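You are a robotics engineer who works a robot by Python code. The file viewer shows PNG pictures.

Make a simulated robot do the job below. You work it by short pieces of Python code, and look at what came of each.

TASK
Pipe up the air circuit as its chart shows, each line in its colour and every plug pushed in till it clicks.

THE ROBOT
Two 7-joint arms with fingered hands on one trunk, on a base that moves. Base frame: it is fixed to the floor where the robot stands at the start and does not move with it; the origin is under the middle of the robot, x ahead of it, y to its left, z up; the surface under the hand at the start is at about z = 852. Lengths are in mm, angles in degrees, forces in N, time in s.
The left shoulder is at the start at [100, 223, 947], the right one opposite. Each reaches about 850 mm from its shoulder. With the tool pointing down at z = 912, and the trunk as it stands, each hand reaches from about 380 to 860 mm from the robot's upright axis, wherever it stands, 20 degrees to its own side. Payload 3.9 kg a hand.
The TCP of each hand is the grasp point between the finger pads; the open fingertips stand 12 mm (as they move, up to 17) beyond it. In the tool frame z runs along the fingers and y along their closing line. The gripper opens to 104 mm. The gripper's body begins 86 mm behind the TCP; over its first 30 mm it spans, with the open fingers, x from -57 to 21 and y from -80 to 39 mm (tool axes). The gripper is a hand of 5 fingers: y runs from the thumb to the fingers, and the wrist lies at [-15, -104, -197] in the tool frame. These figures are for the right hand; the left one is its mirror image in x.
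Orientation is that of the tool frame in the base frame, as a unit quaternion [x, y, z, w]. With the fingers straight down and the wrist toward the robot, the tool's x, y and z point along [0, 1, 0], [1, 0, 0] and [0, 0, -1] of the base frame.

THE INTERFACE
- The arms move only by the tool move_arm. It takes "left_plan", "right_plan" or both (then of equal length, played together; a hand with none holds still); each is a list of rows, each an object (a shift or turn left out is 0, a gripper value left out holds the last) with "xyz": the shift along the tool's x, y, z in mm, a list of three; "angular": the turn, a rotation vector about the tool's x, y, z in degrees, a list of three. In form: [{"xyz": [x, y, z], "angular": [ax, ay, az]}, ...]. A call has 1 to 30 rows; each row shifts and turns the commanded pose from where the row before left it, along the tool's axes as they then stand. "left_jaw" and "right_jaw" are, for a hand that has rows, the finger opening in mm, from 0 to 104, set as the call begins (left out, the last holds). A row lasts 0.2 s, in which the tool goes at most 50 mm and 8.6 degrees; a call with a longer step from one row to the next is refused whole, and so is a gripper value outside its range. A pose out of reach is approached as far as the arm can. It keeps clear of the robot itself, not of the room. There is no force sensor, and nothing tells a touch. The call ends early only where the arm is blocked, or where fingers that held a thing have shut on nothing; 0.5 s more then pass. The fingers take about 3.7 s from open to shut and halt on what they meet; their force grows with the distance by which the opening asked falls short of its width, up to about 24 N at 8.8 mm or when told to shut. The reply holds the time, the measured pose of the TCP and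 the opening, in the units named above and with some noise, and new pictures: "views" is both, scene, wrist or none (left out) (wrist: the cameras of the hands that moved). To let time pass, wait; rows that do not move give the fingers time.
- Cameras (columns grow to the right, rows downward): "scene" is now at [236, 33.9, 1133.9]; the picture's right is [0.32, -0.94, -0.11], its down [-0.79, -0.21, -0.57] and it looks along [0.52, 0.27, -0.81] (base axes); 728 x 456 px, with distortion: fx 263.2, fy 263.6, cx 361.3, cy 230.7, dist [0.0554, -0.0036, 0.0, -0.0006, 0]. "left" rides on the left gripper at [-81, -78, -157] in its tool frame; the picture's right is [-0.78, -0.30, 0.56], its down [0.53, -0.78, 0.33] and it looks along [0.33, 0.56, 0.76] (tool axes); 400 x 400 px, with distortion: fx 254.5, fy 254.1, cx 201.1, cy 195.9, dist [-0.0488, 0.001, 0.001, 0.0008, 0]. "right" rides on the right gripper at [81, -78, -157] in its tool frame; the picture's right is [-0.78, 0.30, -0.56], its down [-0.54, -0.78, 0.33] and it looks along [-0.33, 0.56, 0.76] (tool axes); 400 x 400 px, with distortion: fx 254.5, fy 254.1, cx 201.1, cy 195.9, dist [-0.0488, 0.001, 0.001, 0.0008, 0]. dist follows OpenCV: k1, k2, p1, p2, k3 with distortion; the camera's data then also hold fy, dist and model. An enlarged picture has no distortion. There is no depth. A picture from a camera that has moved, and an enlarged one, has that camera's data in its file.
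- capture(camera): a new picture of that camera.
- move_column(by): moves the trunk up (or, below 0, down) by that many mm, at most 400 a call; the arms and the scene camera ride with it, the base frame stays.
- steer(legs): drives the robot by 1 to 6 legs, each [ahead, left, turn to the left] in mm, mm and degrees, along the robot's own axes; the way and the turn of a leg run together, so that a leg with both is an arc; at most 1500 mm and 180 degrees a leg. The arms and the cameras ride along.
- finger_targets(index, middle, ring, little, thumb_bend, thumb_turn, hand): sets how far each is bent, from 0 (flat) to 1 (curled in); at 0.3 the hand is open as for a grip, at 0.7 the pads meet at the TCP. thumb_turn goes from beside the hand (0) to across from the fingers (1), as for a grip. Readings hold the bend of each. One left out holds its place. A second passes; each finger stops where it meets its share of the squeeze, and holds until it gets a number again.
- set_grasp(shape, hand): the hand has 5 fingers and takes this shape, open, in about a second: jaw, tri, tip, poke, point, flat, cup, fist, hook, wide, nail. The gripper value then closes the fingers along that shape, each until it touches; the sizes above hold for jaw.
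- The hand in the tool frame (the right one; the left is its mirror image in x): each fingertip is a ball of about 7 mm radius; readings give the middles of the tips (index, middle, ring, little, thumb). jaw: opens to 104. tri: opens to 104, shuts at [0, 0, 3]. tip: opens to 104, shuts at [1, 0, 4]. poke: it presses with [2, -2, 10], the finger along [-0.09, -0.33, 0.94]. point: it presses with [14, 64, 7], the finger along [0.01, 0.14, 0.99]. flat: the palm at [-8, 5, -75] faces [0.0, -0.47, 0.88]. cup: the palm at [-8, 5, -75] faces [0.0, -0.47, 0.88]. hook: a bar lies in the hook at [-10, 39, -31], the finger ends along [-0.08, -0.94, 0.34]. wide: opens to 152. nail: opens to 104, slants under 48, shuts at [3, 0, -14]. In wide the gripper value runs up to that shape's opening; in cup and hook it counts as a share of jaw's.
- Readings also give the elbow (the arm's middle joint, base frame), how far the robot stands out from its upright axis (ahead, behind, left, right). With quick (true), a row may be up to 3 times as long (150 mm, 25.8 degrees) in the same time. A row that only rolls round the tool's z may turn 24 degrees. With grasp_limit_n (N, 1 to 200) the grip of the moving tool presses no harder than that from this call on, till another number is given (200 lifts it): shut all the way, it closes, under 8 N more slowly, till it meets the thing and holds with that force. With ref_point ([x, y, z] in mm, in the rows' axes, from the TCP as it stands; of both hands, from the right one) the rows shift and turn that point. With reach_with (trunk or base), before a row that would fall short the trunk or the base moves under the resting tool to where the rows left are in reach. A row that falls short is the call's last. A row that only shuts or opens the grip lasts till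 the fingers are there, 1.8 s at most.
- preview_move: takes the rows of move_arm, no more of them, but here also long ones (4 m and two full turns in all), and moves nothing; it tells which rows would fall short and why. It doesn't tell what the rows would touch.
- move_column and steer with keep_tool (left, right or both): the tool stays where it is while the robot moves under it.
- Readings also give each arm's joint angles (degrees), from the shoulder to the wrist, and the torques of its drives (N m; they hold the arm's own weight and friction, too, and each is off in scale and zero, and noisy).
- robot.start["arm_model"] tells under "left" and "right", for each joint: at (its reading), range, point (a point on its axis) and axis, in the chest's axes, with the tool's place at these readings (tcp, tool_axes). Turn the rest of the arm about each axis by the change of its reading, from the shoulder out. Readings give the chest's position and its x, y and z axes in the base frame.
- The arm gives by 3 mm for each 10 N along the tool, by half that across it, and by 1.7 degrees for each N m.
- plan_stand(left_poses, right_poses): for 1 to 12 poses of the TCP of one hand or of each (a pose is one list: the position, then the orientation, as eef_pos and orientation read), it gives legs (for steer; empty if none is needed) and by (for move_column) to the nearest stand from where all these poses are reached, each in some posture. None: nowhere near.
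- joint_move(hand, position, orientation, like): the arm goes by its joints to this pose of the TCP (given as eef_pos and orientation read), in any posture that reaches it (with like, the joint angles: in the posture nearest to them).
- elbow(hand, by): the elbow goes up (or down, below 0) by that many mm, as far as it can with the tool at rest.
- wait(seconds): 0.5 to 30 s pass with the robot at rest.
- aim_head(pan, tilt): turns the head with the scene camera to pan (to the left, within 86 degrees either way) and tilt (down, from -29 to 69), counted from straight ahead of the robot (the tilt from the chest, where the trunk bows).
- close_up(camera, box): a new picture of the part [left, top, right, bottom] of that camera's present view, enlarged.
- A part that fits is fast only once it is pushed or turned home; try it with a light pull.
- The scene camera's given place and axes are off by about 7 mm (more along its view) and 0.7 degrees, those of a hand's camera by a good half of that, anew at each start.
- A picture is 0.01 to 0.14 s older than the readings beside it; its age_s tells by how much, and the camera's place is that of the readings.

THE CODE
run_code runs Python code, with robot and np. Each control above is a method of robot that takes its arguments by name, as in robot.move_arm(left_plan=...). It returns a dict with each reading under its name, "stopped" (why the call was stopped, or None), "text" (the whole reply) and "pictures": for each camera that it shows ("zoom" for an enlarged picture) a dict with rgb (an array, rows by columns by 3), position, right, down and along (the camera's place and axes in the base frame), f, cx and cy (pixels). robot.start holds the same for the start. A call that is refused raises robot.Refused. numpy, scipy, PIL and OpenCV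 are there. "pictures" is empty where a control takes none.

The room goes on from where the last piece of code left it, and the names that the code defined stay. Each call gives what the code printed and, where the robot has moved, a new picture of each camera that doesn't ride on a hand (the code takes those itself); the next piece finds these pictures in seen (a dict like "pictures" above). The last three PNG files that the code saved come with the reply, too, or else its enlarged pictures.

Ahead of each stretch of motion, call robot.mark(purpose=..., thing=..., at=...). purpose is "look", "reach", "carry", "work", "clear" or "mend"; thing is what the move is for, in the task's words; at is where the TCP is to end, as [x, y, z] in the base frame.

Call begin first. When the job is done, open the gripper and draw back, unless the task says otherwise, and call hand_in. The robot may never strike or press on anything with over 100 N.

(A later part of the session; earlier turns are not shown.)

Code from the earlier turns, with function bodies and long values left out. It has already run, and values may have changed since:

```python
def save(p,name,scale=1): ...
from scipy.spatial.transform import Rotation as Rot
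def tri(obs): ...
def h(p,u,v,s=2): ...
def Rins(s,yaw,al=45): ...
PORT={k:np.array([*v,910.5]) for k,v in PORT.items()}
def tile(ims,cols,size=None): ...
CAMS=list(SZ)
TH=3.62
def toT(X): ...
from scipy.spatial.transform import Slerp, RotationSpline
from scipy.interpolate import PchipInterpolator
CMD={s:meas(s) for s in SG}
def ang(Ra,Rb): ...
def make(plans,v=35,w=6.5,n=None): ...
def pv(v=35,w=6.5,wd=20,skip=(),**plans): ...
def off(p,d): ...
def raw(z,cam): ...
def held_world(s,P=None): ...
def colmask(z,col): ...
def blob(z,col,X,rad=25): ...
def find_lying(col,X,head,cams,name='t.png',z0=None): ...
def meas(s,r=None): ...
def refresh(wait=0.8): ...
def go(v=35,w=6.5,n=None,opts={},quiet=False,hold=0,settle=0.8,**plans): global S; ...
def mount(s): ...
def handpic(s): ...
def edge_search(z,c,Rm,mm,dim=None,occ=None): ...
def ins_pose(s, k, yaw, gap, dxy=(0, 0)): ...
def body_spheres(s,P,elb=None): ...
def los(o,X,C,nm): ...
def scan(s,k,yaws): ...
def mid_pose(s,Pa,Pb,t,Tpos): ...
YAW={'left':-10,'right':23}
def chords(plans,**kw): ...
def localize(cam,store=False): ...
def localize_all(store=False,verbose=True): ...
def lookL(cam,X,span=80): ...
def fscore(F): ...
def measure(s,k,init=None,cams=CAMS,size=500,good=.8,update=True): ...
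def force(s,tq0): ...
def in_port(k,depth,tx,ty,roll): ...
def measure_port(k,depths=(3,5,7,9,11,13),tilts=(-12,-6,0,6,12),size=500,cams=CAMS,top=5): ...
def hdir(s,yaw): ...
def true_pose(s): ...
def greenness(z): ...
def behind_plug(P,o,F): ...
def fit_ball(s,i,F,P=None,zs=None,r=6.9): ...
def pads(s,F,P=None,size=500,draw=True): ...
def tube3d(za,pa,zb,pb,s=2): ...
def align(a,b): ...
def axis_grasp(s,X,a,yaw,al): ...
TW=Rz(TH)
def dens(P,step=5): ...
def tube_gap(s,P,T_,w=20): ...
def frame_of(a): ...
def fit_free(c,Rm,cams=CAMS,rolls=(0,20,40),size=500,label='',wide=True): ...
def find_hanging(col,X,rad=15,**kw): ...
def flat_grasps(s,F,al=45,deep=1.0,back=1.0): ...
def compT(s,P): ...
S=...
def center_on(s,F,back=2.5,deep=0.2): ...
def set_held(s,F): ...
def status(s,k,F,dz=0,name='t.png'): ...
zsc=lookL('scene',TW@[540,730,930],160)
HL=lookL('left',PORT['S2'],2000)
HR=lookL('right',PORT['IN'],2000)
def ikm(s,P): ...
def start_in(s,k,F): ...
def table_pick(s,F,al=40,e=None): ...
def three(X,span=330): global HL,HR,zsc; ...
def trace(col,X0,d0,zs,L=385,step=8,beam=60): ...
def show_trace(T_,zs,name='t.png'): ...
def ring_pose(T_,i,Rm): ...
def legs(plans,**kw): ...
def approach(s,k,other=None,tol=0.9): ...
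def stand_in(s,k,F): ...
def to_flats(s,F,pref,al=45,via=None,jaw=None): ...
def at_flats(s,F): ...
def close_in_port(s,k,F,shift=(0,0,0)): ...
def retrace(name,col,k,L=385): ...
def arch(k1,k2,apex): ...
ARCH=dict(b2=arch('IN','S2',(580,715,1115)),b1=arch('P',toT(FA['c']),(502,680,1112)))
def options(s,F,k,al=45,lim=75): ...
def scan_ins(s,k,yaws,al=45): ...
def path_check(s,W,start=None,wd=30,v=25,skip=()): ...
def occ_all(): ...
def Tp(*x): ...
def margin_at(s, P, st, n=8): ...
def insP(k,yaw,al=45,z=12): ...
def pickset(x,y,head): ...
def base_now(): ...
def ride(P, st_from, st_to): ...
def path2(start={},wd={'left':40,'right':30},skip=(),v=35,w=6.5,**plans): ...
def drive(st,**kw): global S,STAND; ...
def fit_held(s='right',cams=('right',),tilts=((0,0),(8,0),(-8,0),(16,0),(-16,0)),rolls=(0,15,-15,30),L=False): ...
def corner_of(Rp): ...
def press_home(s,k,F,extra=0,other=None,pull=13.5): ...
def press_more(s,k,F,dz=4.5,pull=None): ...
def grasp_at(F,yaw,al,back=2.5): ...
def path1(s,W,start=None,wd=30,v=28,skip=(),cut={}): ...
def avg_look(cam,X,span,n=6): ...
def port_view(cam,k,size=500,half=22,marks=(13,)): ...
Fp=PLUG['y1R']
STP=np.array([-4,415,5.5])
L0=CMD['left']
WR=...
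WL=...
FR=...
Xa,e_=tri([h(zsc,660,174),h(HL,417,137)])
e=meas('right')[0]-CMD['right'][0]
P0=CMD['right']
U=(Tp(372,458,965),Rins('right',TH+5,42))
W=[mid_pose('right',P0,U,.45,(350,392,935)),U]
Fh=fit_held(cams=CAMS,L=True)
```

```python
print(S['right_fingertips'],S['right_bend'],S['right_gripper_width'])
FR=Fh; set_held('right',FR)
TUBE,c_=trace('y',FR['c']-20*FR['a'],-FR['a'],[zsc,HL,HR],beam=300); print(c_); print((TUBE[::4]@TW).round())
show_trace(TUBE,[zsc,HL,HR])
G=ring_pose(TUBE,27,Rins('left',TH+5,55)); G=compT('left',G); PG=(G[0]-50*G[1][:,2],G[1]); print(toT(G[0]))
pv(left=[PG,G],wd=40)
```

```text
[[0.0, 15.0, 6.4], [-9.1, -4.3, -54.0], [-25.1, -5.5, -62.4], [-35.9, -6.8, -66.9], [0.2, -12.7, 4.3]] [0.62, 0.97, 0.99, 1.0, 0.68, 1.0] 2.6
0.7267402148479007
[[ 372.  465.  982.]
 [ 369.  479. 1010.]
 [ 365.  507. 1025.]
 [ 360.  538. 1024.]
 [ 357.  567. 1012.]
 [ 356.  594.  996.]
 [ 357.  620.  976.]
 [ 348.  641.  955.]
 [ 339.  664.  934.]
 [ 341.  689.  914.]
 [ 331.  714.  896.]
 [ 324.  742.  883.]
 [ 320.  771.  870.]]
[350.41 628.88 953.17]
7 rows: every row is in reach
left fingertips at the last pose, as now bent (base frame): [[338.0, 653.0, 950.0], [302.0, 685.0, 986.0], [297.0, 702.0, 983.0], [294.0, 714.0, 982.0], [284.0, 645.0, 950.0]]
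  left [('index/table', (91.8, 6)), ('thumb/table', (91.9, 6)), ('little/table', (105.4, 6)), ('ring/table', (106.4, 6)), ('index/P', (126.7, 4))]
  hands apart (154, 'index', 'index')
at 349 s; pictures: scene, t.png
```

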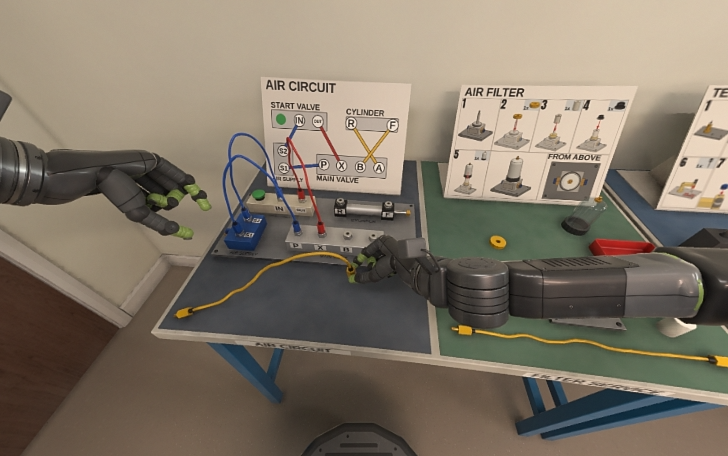

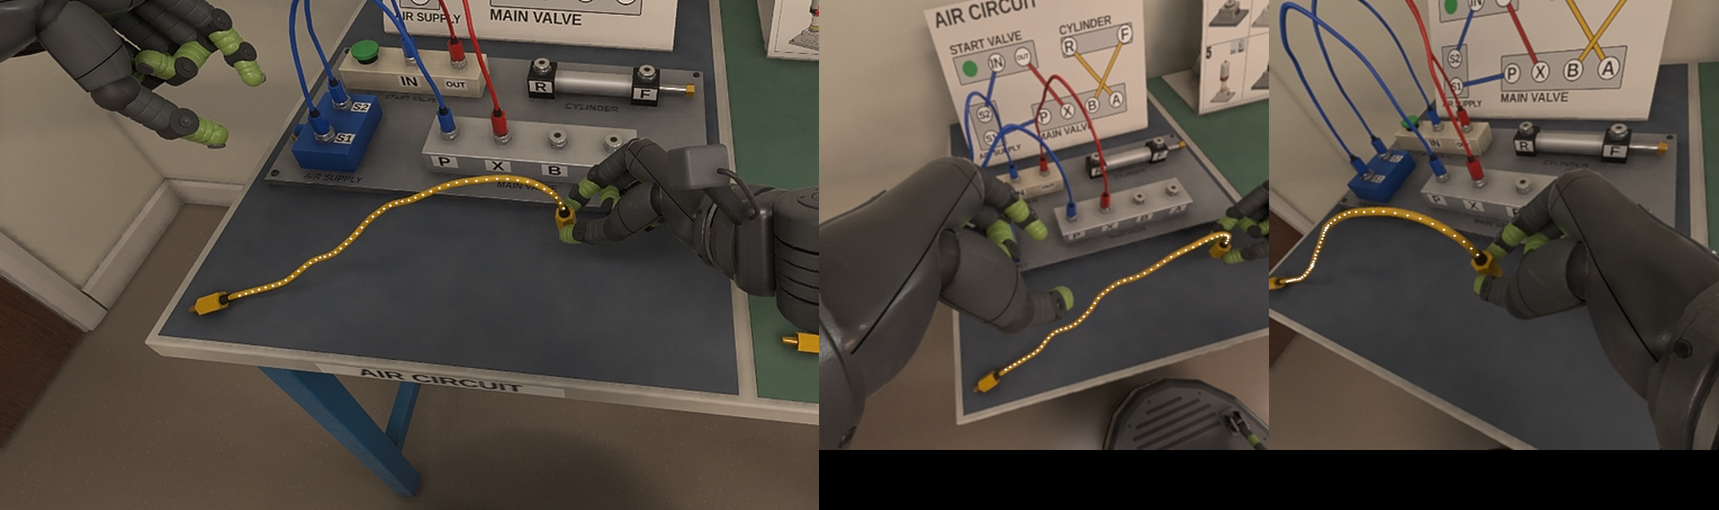

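```python
robot.mark(purpose='reach',thing='yellow line, middle',at=G[0].round().tolist())
go(left=[PG,G],settle=0.1); i0=handpic('left')
go(left=[G],n=1,opts=dict(left_jaw=0,grasp_limit_n=8),settle=0.1); i1=handpic('left')
save(np.hstack([i0,i1]),'t.png',1.5)
YAW['right']=3.
I=ins_pose('right','A',3,7); LA=(Tp(572,474,1122),Rins('left',TH-35,70)); R0_,L0=CMD['right'],CMD['left']
WR=[mid_pose('right',R0_,I,.2,(378,450,970)),mid_pose('right',R0_,I,.4,(392,420,978)),mid_pose('right',R0_,I,.6,(425,395,980)),mid_pose('right',R0_,I,.8,(475,405,976)),mid_pose('right',R0_,I,.95,toT(I[0])+[-8,-4,16]),I]
WL=[mid_pose('left',L0,LA,.1,(360,580,1045)),mid_pose('left',L0,LA,.25,(388,512,1125)),mid_pose('left',L0,LA,.5,(448,466,1158)),mid_pose('left',L0,LA,.8,(520,460,1156)),mid_pose('left',L0,LA,.97,toT(LA[0])+[-8,-4,14]),LA]
def sync(WR,WL,n):
    # both hands pass their way points together
    W={'right':[CMD['right']]+WR,'left':[CMD['left']]+WL}
    d=np.max([[max(np.linalg.norm(b[0]-a[0])/30,ang(a[1],b[1])/6) for a,b in zip(w,w[1:])] for w in W.values()],0); u=np.r_[0,np.cumsum(d)]
    wt=np.minimum(1,np.minimum((np.arange(n)+1)/2.5,(n-np.arange(n))/5)); t=np.clip(np.cumsum(wt)/wt.sum()*u[-1],0,u[-1]); o={}
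    for s,w in W.items():
        P=PchipInterpolator(u,np.array([x[0] for x in w])); Sl=Slerp(u,Rot.from_matrix([x[1] for x in w])); o[s]=[(P(x),Sl(x).as_matrix()) for x in t]
    return o
_make=make
def make(plans,v=35,w=6.5,n=None):
    if v is None: return {s:list(p) for s,p in plans.items()}
    return _make(plans,v,w,n)
M=sync(WR,WL,20)
path2(v=None,wd=dict(left=0,right=15),skip=['A'],**M); legs(M,v=None)
```

```text
left at [310.8 652.6 952.5] err [ 0.8  2.8 -0.7] (reply [-0.5  2.3 -1.2] ) rot [-0.1 -0.4 -0.2] w 40.1 q [ 45  80 -56 136  57 -40  74] elb [ -39  960 1129]
left at [311.2 652.3 952.7] err [ 1.2  2.5 -0.5] (reply [-0.1  2.  -1.1] ) rot [-0.  -0.4 -0.2] w 0.0 q [ 45  80 -56 136  57 -40  75] elb [ -40  958 1124]
every row is in reach
left fingertips at the last pose, as now bent (base frame): [[542.0, 506.0, 1121.0], [551.0, 535.0, 1169.0], [557.0, 552.0, 1172.0], [564.0, 563.0, 1173.0], [536.0, 514.0, 1120.0]]
right fingertips at the last pose, as now bent (base frame): [[505.0, 465.0, 938.0], [495.0, 410.0, 967.0], [495.0, 394.0, 959.0], [495.0, 383.0, 953.0], [479.0, 460.0, 940.0]]
0 ('r', [372, 458, 965], ('little/table', 104.0), []) ('l', [351, 625, 963], '', []) 150
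1 ('r', [373, 457, 966], ('little/table', 104.5), []) ('l', [352, 616, 981], '', []) 142
2 ('r', [374, 455, 967], ('little/table', 105.3), []) ('l', [354, 605, 1004], '', []) 136
3 ('r', [376, 453, 969], ('ring/main', 105.1), []) ('l', [357, 592, 1026], '', []) 133
4 ('r', [378, 450, 970], ('ring/main', 104.5), []) ('l', [360, 579, 1047], '', []) 132
5 ('r', [380, 445, 972], ('ring/main', 104.0), []) ('l', [364, 564, 1067], '', []) 135
6 ('r', [383, 438, 974], ('ring/main', 103.7), []) ('l', [370, 548, 1088], '', []) 139
7 ('r', [387, 430, 976], ('ring/main', 103.5), []) ('l', [377, 531, 1106], '', []) 143
8 ('r', [391, 422, 978], ('ring/main', 103.0), []) ('l', [386, 515, 1122], '', []) 145
9 ('r', [397, 413, 979], ('ring/main', 101.8), []) ('l', [398, 499, 1136], '', []) 146
10 ('r', [407, 403, 979], ('index/main', 98.3), []) ('l', [416, 481, 1149], '', []) 146
11 ('r', [419, 396, 980], ('index/main', 92.7), []) ('l', [438, 469, 1157], '', []) 146
12 ('r', [433, 395, 980], ('index/main', 86.1), []) ('l', [460, 465, 1158], '', []) 150
13 ('r', [450, 398, 979], ('index/main', 77.7), []) ('l', [486, 462, 1157], '', []) 148
14 ('r', [469, 403, 977], ('index/main', 71.4), []) ('l', [512, 461, 1156], '', []) 145
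15 ('r', [488, 410, 973], ('index/main', 66.6), []) ('l', [537, 461, 1152], '', []) 143
16 ('r', [503, 417, 965], ('index/main', 58.7), []) ('l', [556, 467, 1143], '', []) 141
17 ('r', [512, 422, 957], ('index/main', 50.7), []) ('l', [566, 471, 1134], '', []) 141
18 ('r', [516, 424, 948], ('index/main', 41.8), []) ('l', [570, 473, 1126], '', []) 142
19 ('r', [518, 425, 943], ('index/main', 36.6), []) ('l', [572, 474, 1122], '', []) 143
boot to ring [166, 158, 150, 145, 143, 144, 148, 155, 161, 167, 175, 180, 182, 182, 182, 182, 181, 180, 181, 182]
at 354 s; pictures: scene, t.png
```

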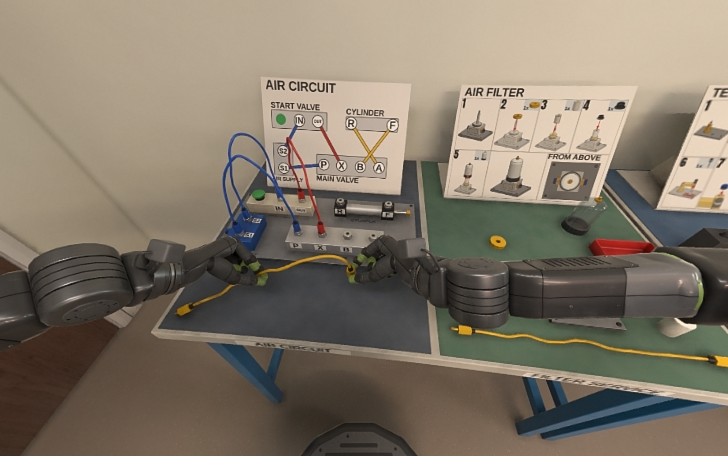

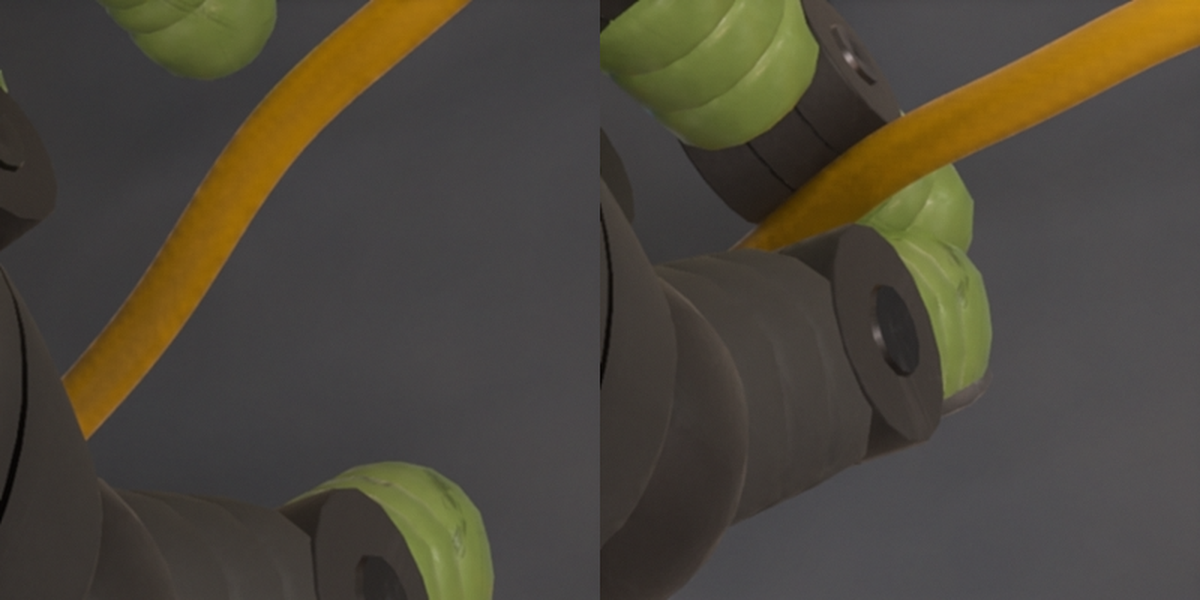

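```python
robot.mark(purpose='carry',thing='yellow line to A and R',at=I[0].round().tolist())
go(v=None,settle=0.6,**M)
localize_all(); FR=measure('right','A'); pads('right',FR)
three(Tp(560,490,1000),380)
FA=find_hanging('y',Tp(622,525,945),30); print('corner',corner_of(FA['R']),'held corner',corner_of(FR['R']))
save(tile(FR['ims']+FA['ims'],3),'t.png')
```

```text
right at [493.2 456.3 942.4] err [ 2.8 -0.7 -0.3] (reply [ 1.9 -0.9 -1.1] ) rot [ 0.1 -0.1 -0.2] w 2.6 q [  85   47 -103  106 -145   20  -60] elb [ 297   10 1138]
left at [ 541.2  510.6 1122.4] err [0.3 1.4 0.4] (reply [-1.   2.   1.2] ) rot [-0.1 -0.3  0.2] w 0.0 q [ 89  17 -56  65  87 -79  11] elb [ 254  768 1167]
  scene {'B': 0.07, 'R': 0.05, 'F': 0.05}
  left {'B': 0.01}
  right {'B': 0.03, 'R': 0.03}
right A tip-port [1.45 1.21 6.19] tilt [-0.2  4.9] | held [0.1 3.  5. ] al 41.0 skew 3.0 roll -8.0 | n [41, 54, 35] [0.92, 0.82, 0.99] off 0.22
    index y 13.5 toward-hand 0.8 toward-tip 1.2 | angle from corner (+ toward hand) -4 24 0.08
    thumb y -14.2 toward-hand 1.8 toward-tip -0.6 | angle from corner (+ toward hand) 15 69 0.17
 T [624.2 515.8 957.5] axis [ 0.08  0.03 -1.  ] n [79, 53, 81] [0.95, 0.83, 0.85] off 0.12
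corner 59.82182152045352 held corner 54.76551662677402
at 363 s; pictures: scene, z1.png, h.png, t.png
```

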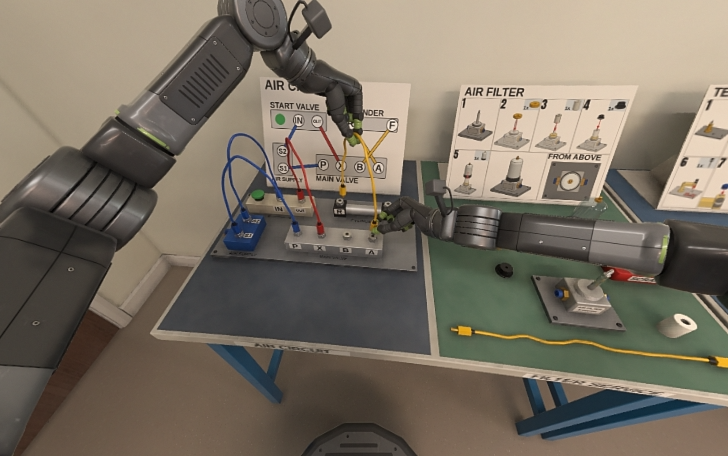

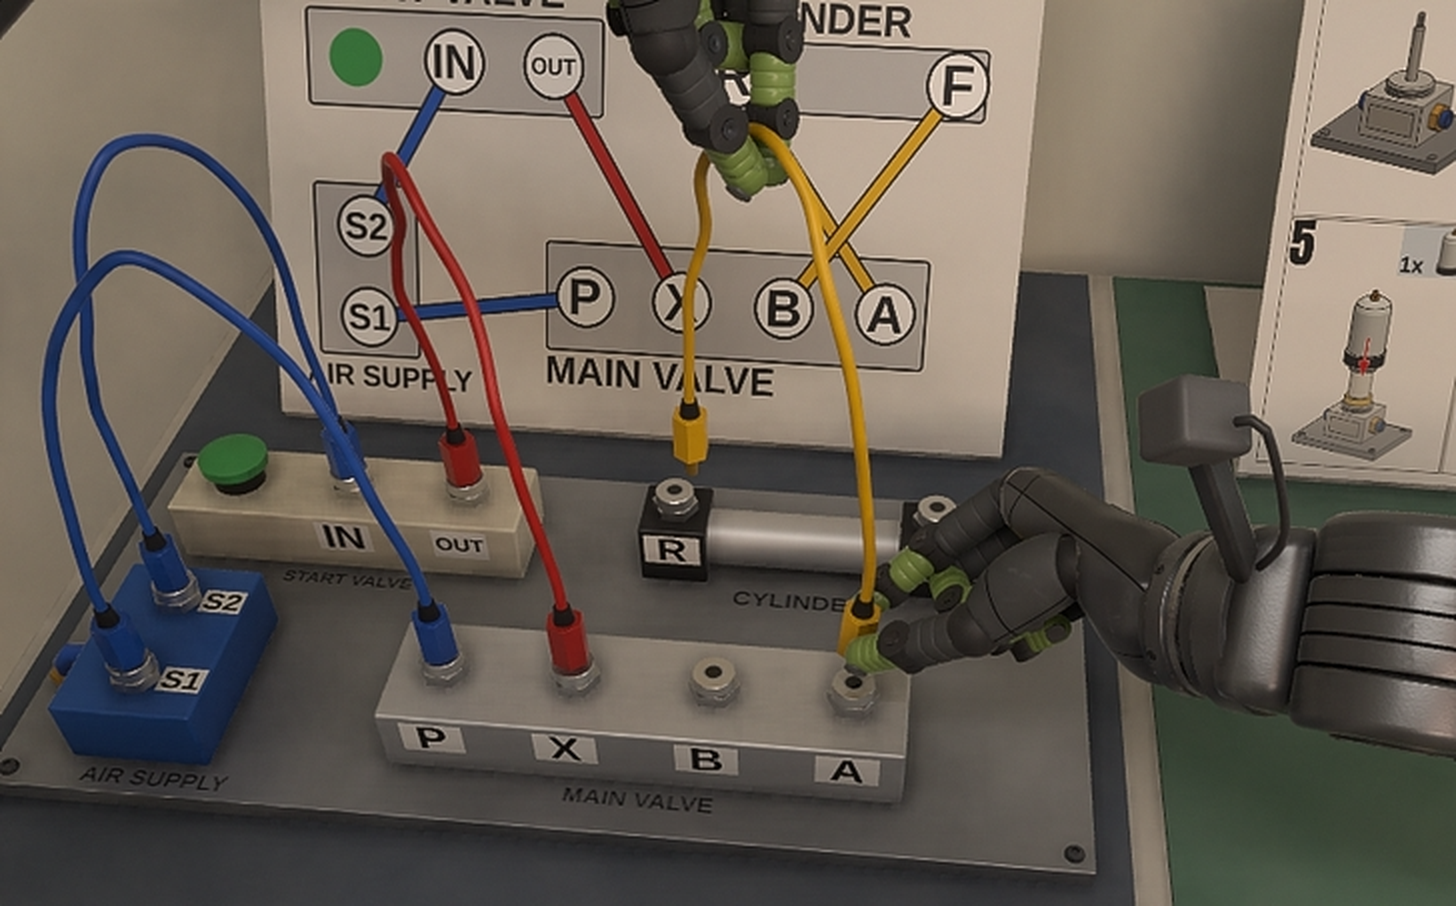

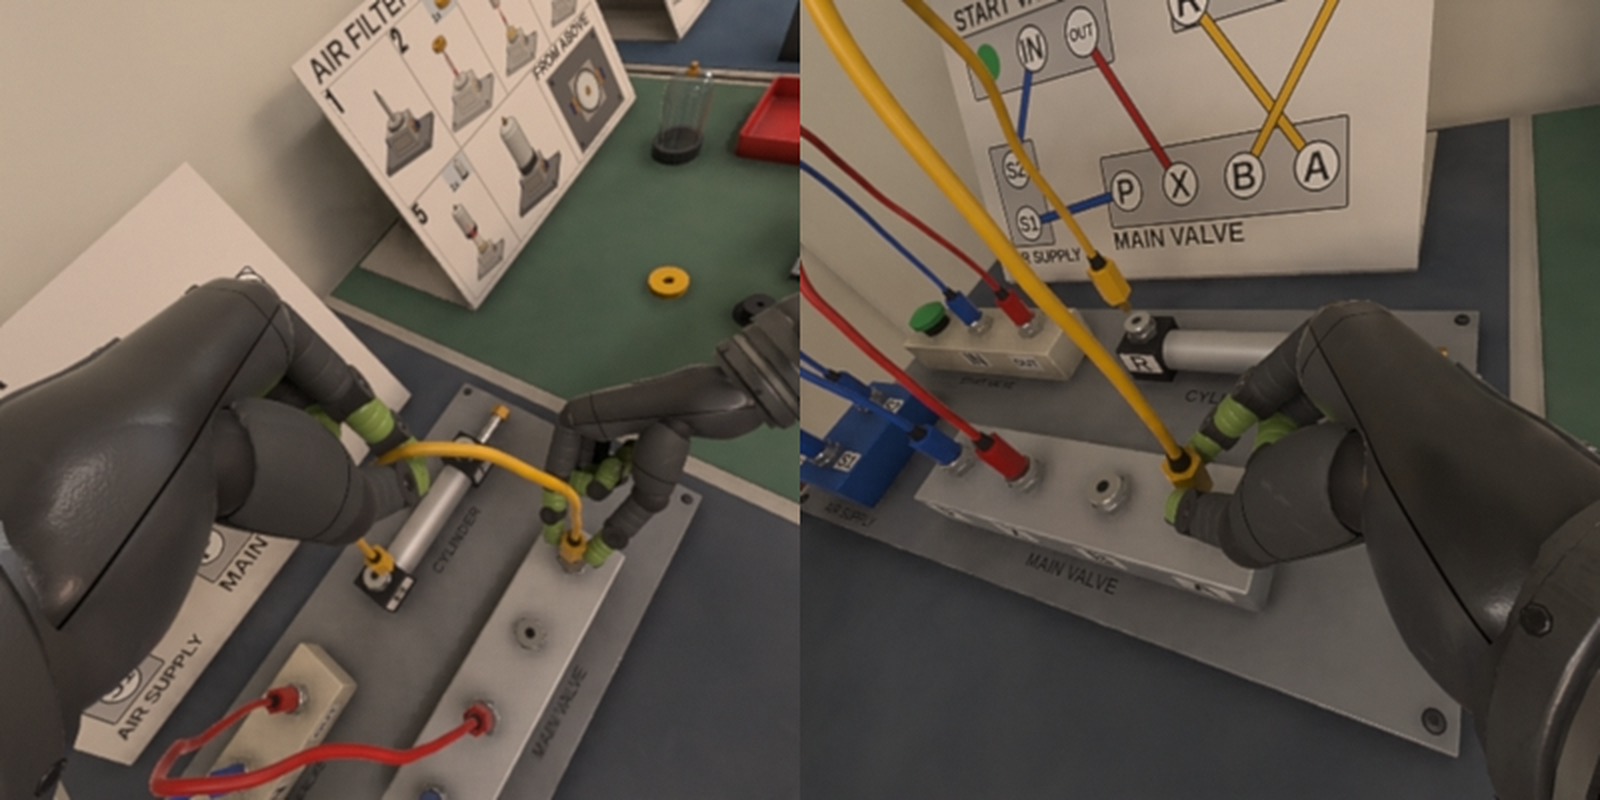

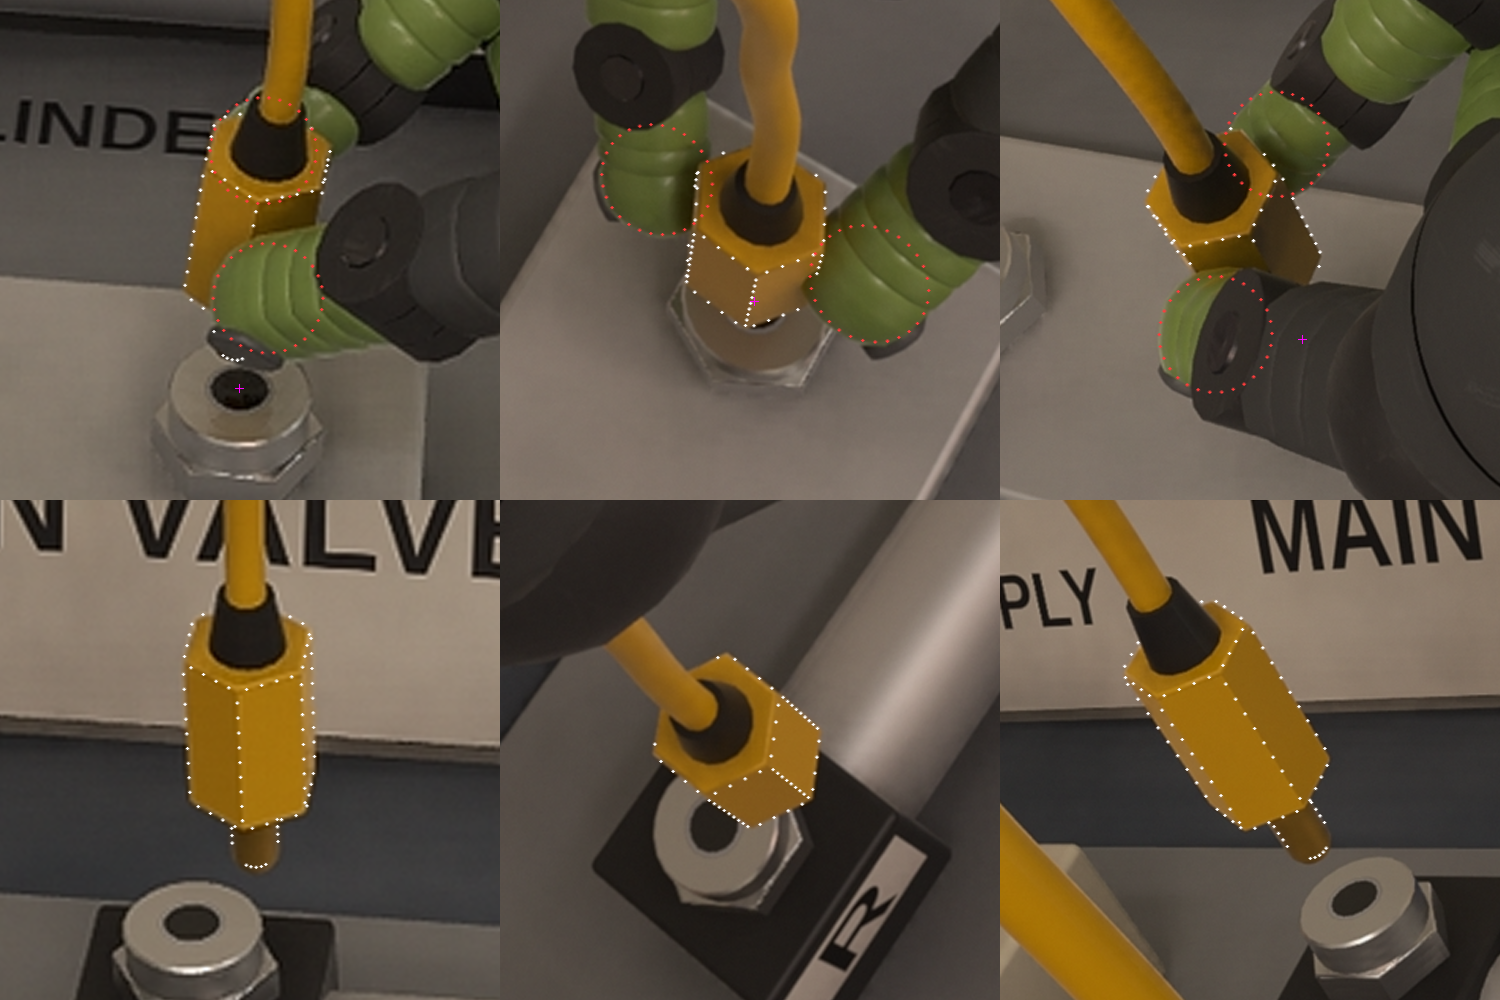

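```python
FR=approach('right','A',(0,0,-14))
if FR['ok']:
    robot.mark(purpose='work',thing='yellow plug into A',at=(CMD['right'][0]-[0,0,15]).round().tolist())
    ims=FR['ims']; FR['d'][2]+=.8; FR=stand_in('right','A',FR); save(tile(ims+FR['ims'],3),'t.png')
```

```text
right A tip-port [-0.16  1.7   2.29] tilt [-0.   1.7] | held [0.8 3.  5.6] al 42.7 skew 3.2 roll -8.2 | n [38, 54, 34] [0.91, 0.87, 0.97] off 0.17
right A tip-port [-0.16  1.7   2.29] tilt [-0.   1.8] | held [1.7 3.  6.7] al 42.8 skew 3.2 roll -8.5 | n [38, 54, 33] [0.91, 0.86, 0.99] off 0.18
right A tip-port [ 0.25 -0.04  3.25] tilt [0.1 1.9] | held [2.1 3.1 5.7] al 42.9 skew 3.4 roll -8.3 | n [35, 54, 31] [0.92, 0.86, 1.0] off 0.07
right A tip-port [ 0.34 -0.04 -3.88] tilt [-0.3  2.7] | held [2.7 3.5 4.6] al 43.7 skew 3.0 roll -9.6 | n [36, 57, 39] [0.94, 0.84, 0.94] off 0.13
    index y 12.9 toward-hand 0.5 toward-tip 2.0 | angle from corner (+ toward hand) -8 19 0.04
    thumb y -14.0 toward-hand 1.4 toward-tip -0.3 | angle from corner (+ toward hand) 16 68 0.2
    force [ 0.3  1.  -1.9] give [-0.1 -0.3 -0.5] w 4.8
at 382 s; pictures: scene, t.png
```

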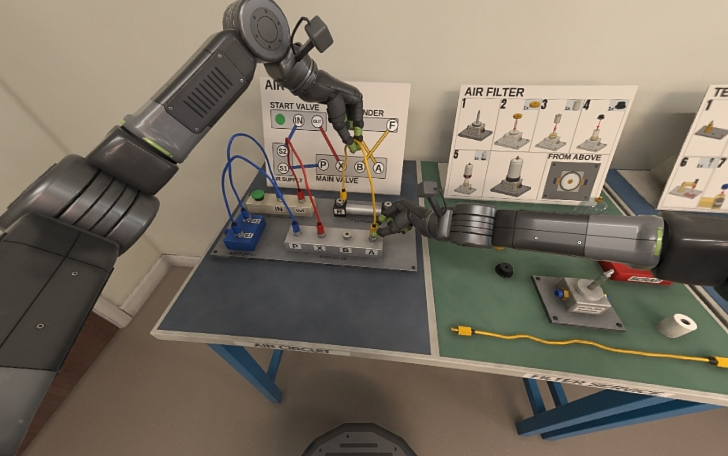

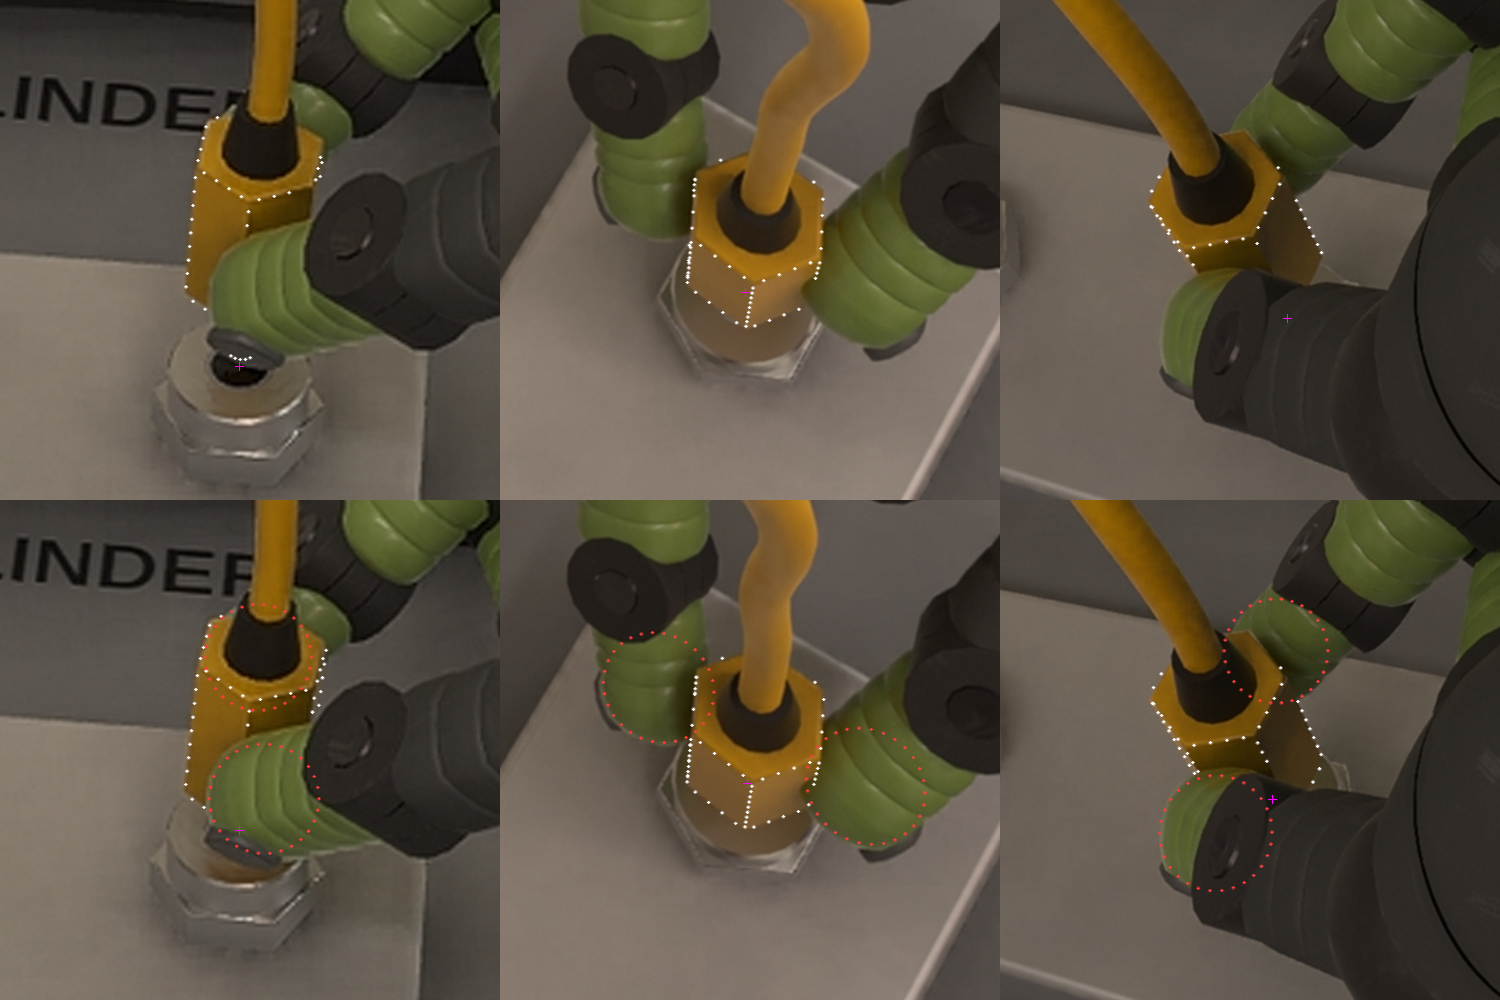

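```python
go(right=[CMD['right']],n=1,opts=dict(right_jaw=30),settle=0.3,quiet=True)
localize_all(verbose=False); FB=measure_port('A',depths=(1,3,5)); options('right',FB,'A'); save(tile(FB['ims'],3),'t.png')
```

```text
A tip-port [ 0.45  0.07 -4.18] tilt [3.1 5.6] corner heading(T) 52.1 n [51, 68, 67] [0.94, 0.78, 0.92]
-37.8 grasp 140 [('index/A', 18.3), ('thumb/A', 18.8)] [] [3, 27] 
     ins 122 [('index/main', 17.9), ('thumb/main', 18.0)] [] [10, 29] (-6.0, 'thumb')
22.2 grasp 125 [('thumb/A', 17.7), ('index/A', 20.4)] [] [27, 49] 
     ins 125 [('index/main', 17.9), ('thumb/main', 18.0)] [] [33, 51] (3.4, 'thumb')
at 383 s; pictures: scene, t.png
```

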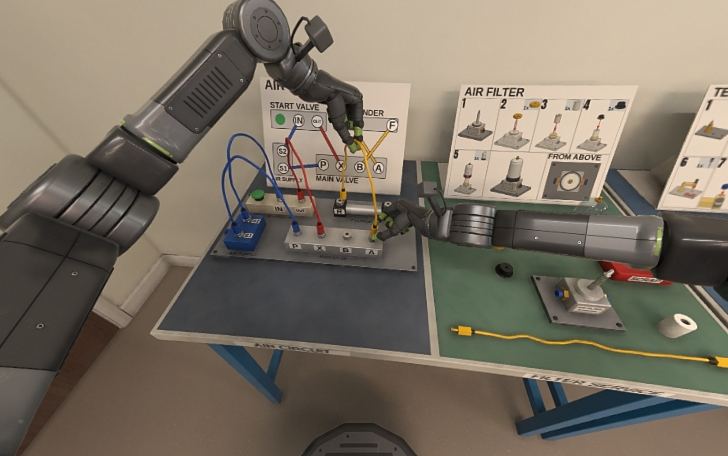

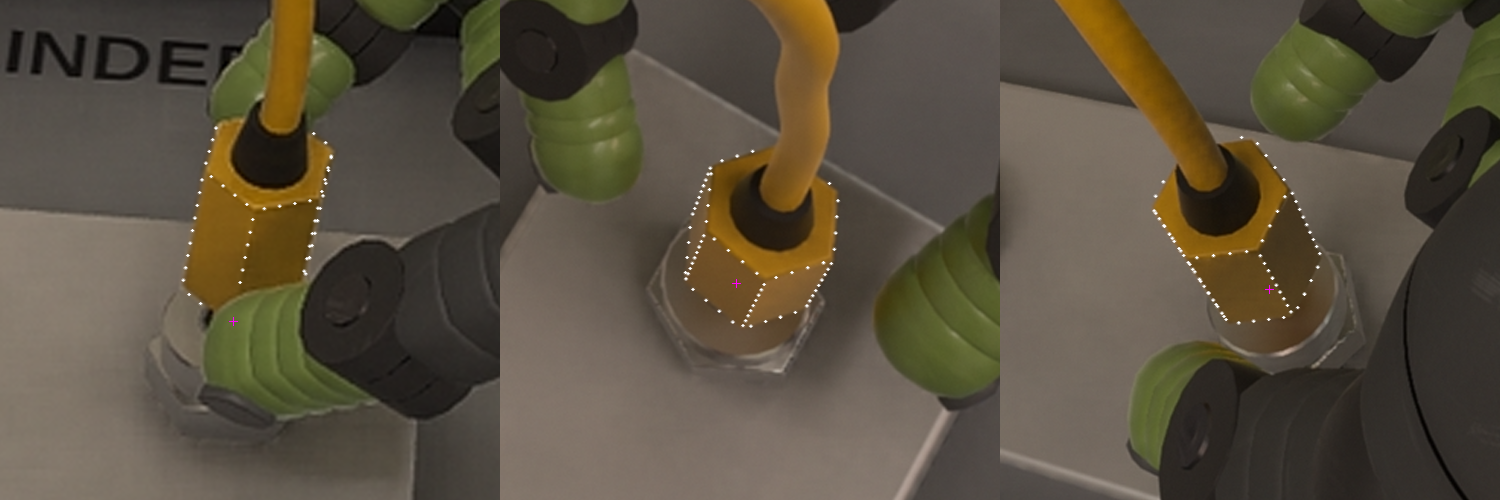

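```python
def upright_grasp(k,F,yaw,al=43):
    hd_=TW@hdir('right',yaw); c=F['c']-3*F['a']; d=c-PORT[k]; d[2]=0; X=c-0.6*(d-hd_*(d@hd_))
    return compT('right',axis_grasp('right',X,np.array([0,0,-1.]),yaw,al))
YAW['right']=22.; G=upright_grasp('A',FB,22); pv(right=[G],wd=28,skip=['A'])
go(right=[G],v=25,settle=0.4); FB=at_flats('right',FB)
m=np.mean([(b-FB['c'])@FB['hh'] for b in FB['balls']]); t_=np.mean([(b-FB['c'])@FB['a'] for b in FB['balls']])
if abs(m)<1.8 and -5.5<t_<0:
    FR=close_in_port('right','A',FB); print(FR['ok'])
```

```text
5 rows: every row is in reach
right fingertips at the last pose, as now bent (base frame): [[512.0, 472.0, 932.0], [506.0, 421.0, 960.0], [511.0, 404.0, 954.0], [516.0, 392.0, 950.0], [471.0, 451.0, 932.0]]
  right [('index/main', (24.7, 0)), ('thumb/main', (26.7, 0)), ('ring/main', (33.8, 0)), ('mid/main', (37.9, 0)), ('little/main', (39.9, 3))]
  hands apart (120, 'index', 'index')
right at [493.4 457.7 934.9] err [2.9 0.5 0.2] (reply [ 2.9  2.3 -0.9] ) rot [0.4 0.1 0. ] w 28.0 q [ 110   31 -140   94 -128  -12  -72] elb [ 325   84 1248]
 T [518.3 428.  929.5] axis [ 0.06  0.09 -0.99] n [54, 68, 63] [0.93, 0.76, 0.87] off 0.19
    index y 26.4 toward-hand -0.3 toward-tip 0.1 | angle from corner (+ toward hand) -30 94 0.09
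    thumb y -20.1 toward-hand -0.6 toward-tip -4.9 | angle from corner (+ toward hand) 28 90 0.25
    corner angle 29.5
right A tip-port [ 0.08 -0.48 -5.82] tilt [-3.3  3.2] | held [-3.8  3.5  6.3] al 47.3 skew -1.6 roll -27.8 | n [36, 39, 30] [0.66, 0.82, 0.67] off 0.44
    index y 11.4 toward-hand -2.1 toward-tip -5.2 | angle from corner (+ toward hand) -38 29 0.04
    thumb y -12.8 toward-hand -0.9 toward-tip -4.3 | angle from corner (+ toward hand) 24 66 0.11
    force [1.5 1.5 0.4] give [-1.1 -0.7 -0.1] w 8.0
True
at 387 s; pictures: scene, t.png
```

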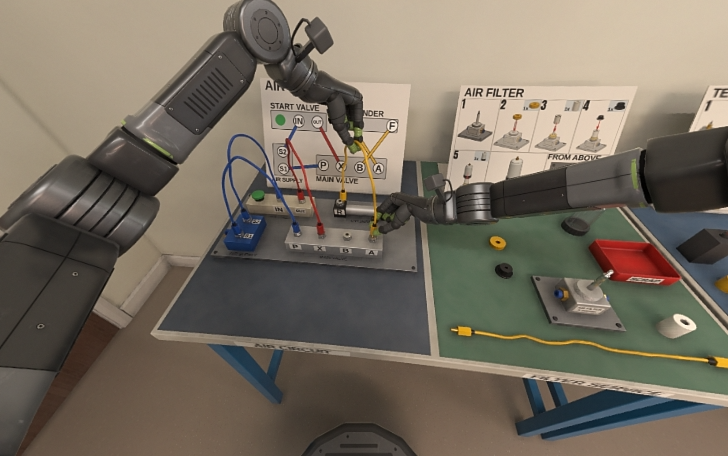

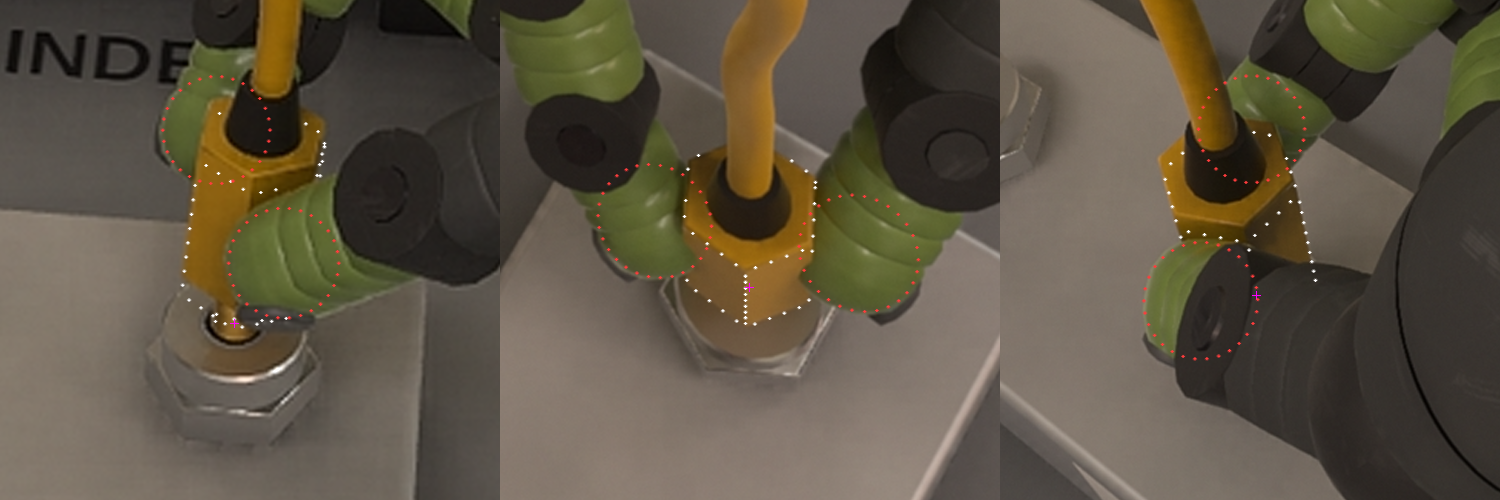

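```python
FR=measure_port('A',depths=(0,1,2,3,4),tilts=(-6,-3,0,3,6)); pads('right',FR); save(tile(FR['ims'],3),'z1.png')
if FR['d'][2]<-1.2 and np.abs(FR['d'][:2]).max()<1.1 and fscore(FR)>.78:
    FR=press_home('right','A',FR,-1.5-(FR['d'][2]+4.3),other=off(CMD['left'],(0,0,-3)),pull=16); print(FR['ok'])
```

```text
A tip-port [ 0.36 -0.18 -3.05] tilt [-3.1  3.1] corner heading(T) 55.4 n [37, 39, 30] [0.91, 0.81, 0.93]
    index y 11.2 toward-hand -1.7 toward-tip -2.4 | angle from corner (+ toward hand) -35 28 0.03
    thumb y -13.0 toward-hand -0.4 toward-tip -1.5 | angle from corner (+ toward hand) 25 66 0.15
right A tip-port [ -1.08   1.42 -13.68] tilt [-2.7  2.1] | held [ 6.4  3.9 -1.8] al 46.1 skew -1.5 roll -28.6 | n [33, 42, 29] [0.95, 0.79, 0.77] off 0.11
    index y 11.3 toward-hand -0.7 toward-tip -1.1 | angle from corner (+ toward hand) -32 27 0.05
    thumb y -12.7 toward-hand -0.5 toward-tip -0.9 | angle from corner (+ toward hand) 26 66 0.14
    force [  1.2   3.6 -12.7] give [-0.4  0.1  6.8] w 8.2
right A tip-port [ -0.29   2.37 -10.99] tilt [-1.1  4.7] | held [-3.5  3.9  7.2] al 47.7 skew 1.1 roll -22.6 | n [38, 40, 32] [0.77, 0.69, 0.78] off 0.14
    index y 11.0 toward-hand -1.5 toward-tip -3.3 | angle from corner (+ toward hand) -30 27 0.03
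    thumb y -13.1 toward-hand 0.8 toward-tip -2.3 | angle from corner (+ toward hand) 26 62 0.14
    force [0.7 0.1 9.3] give [-1.3 -0.1 -2.6] w 7.2
False
at 391 s; pictures: scene, z1.png, t.png
```

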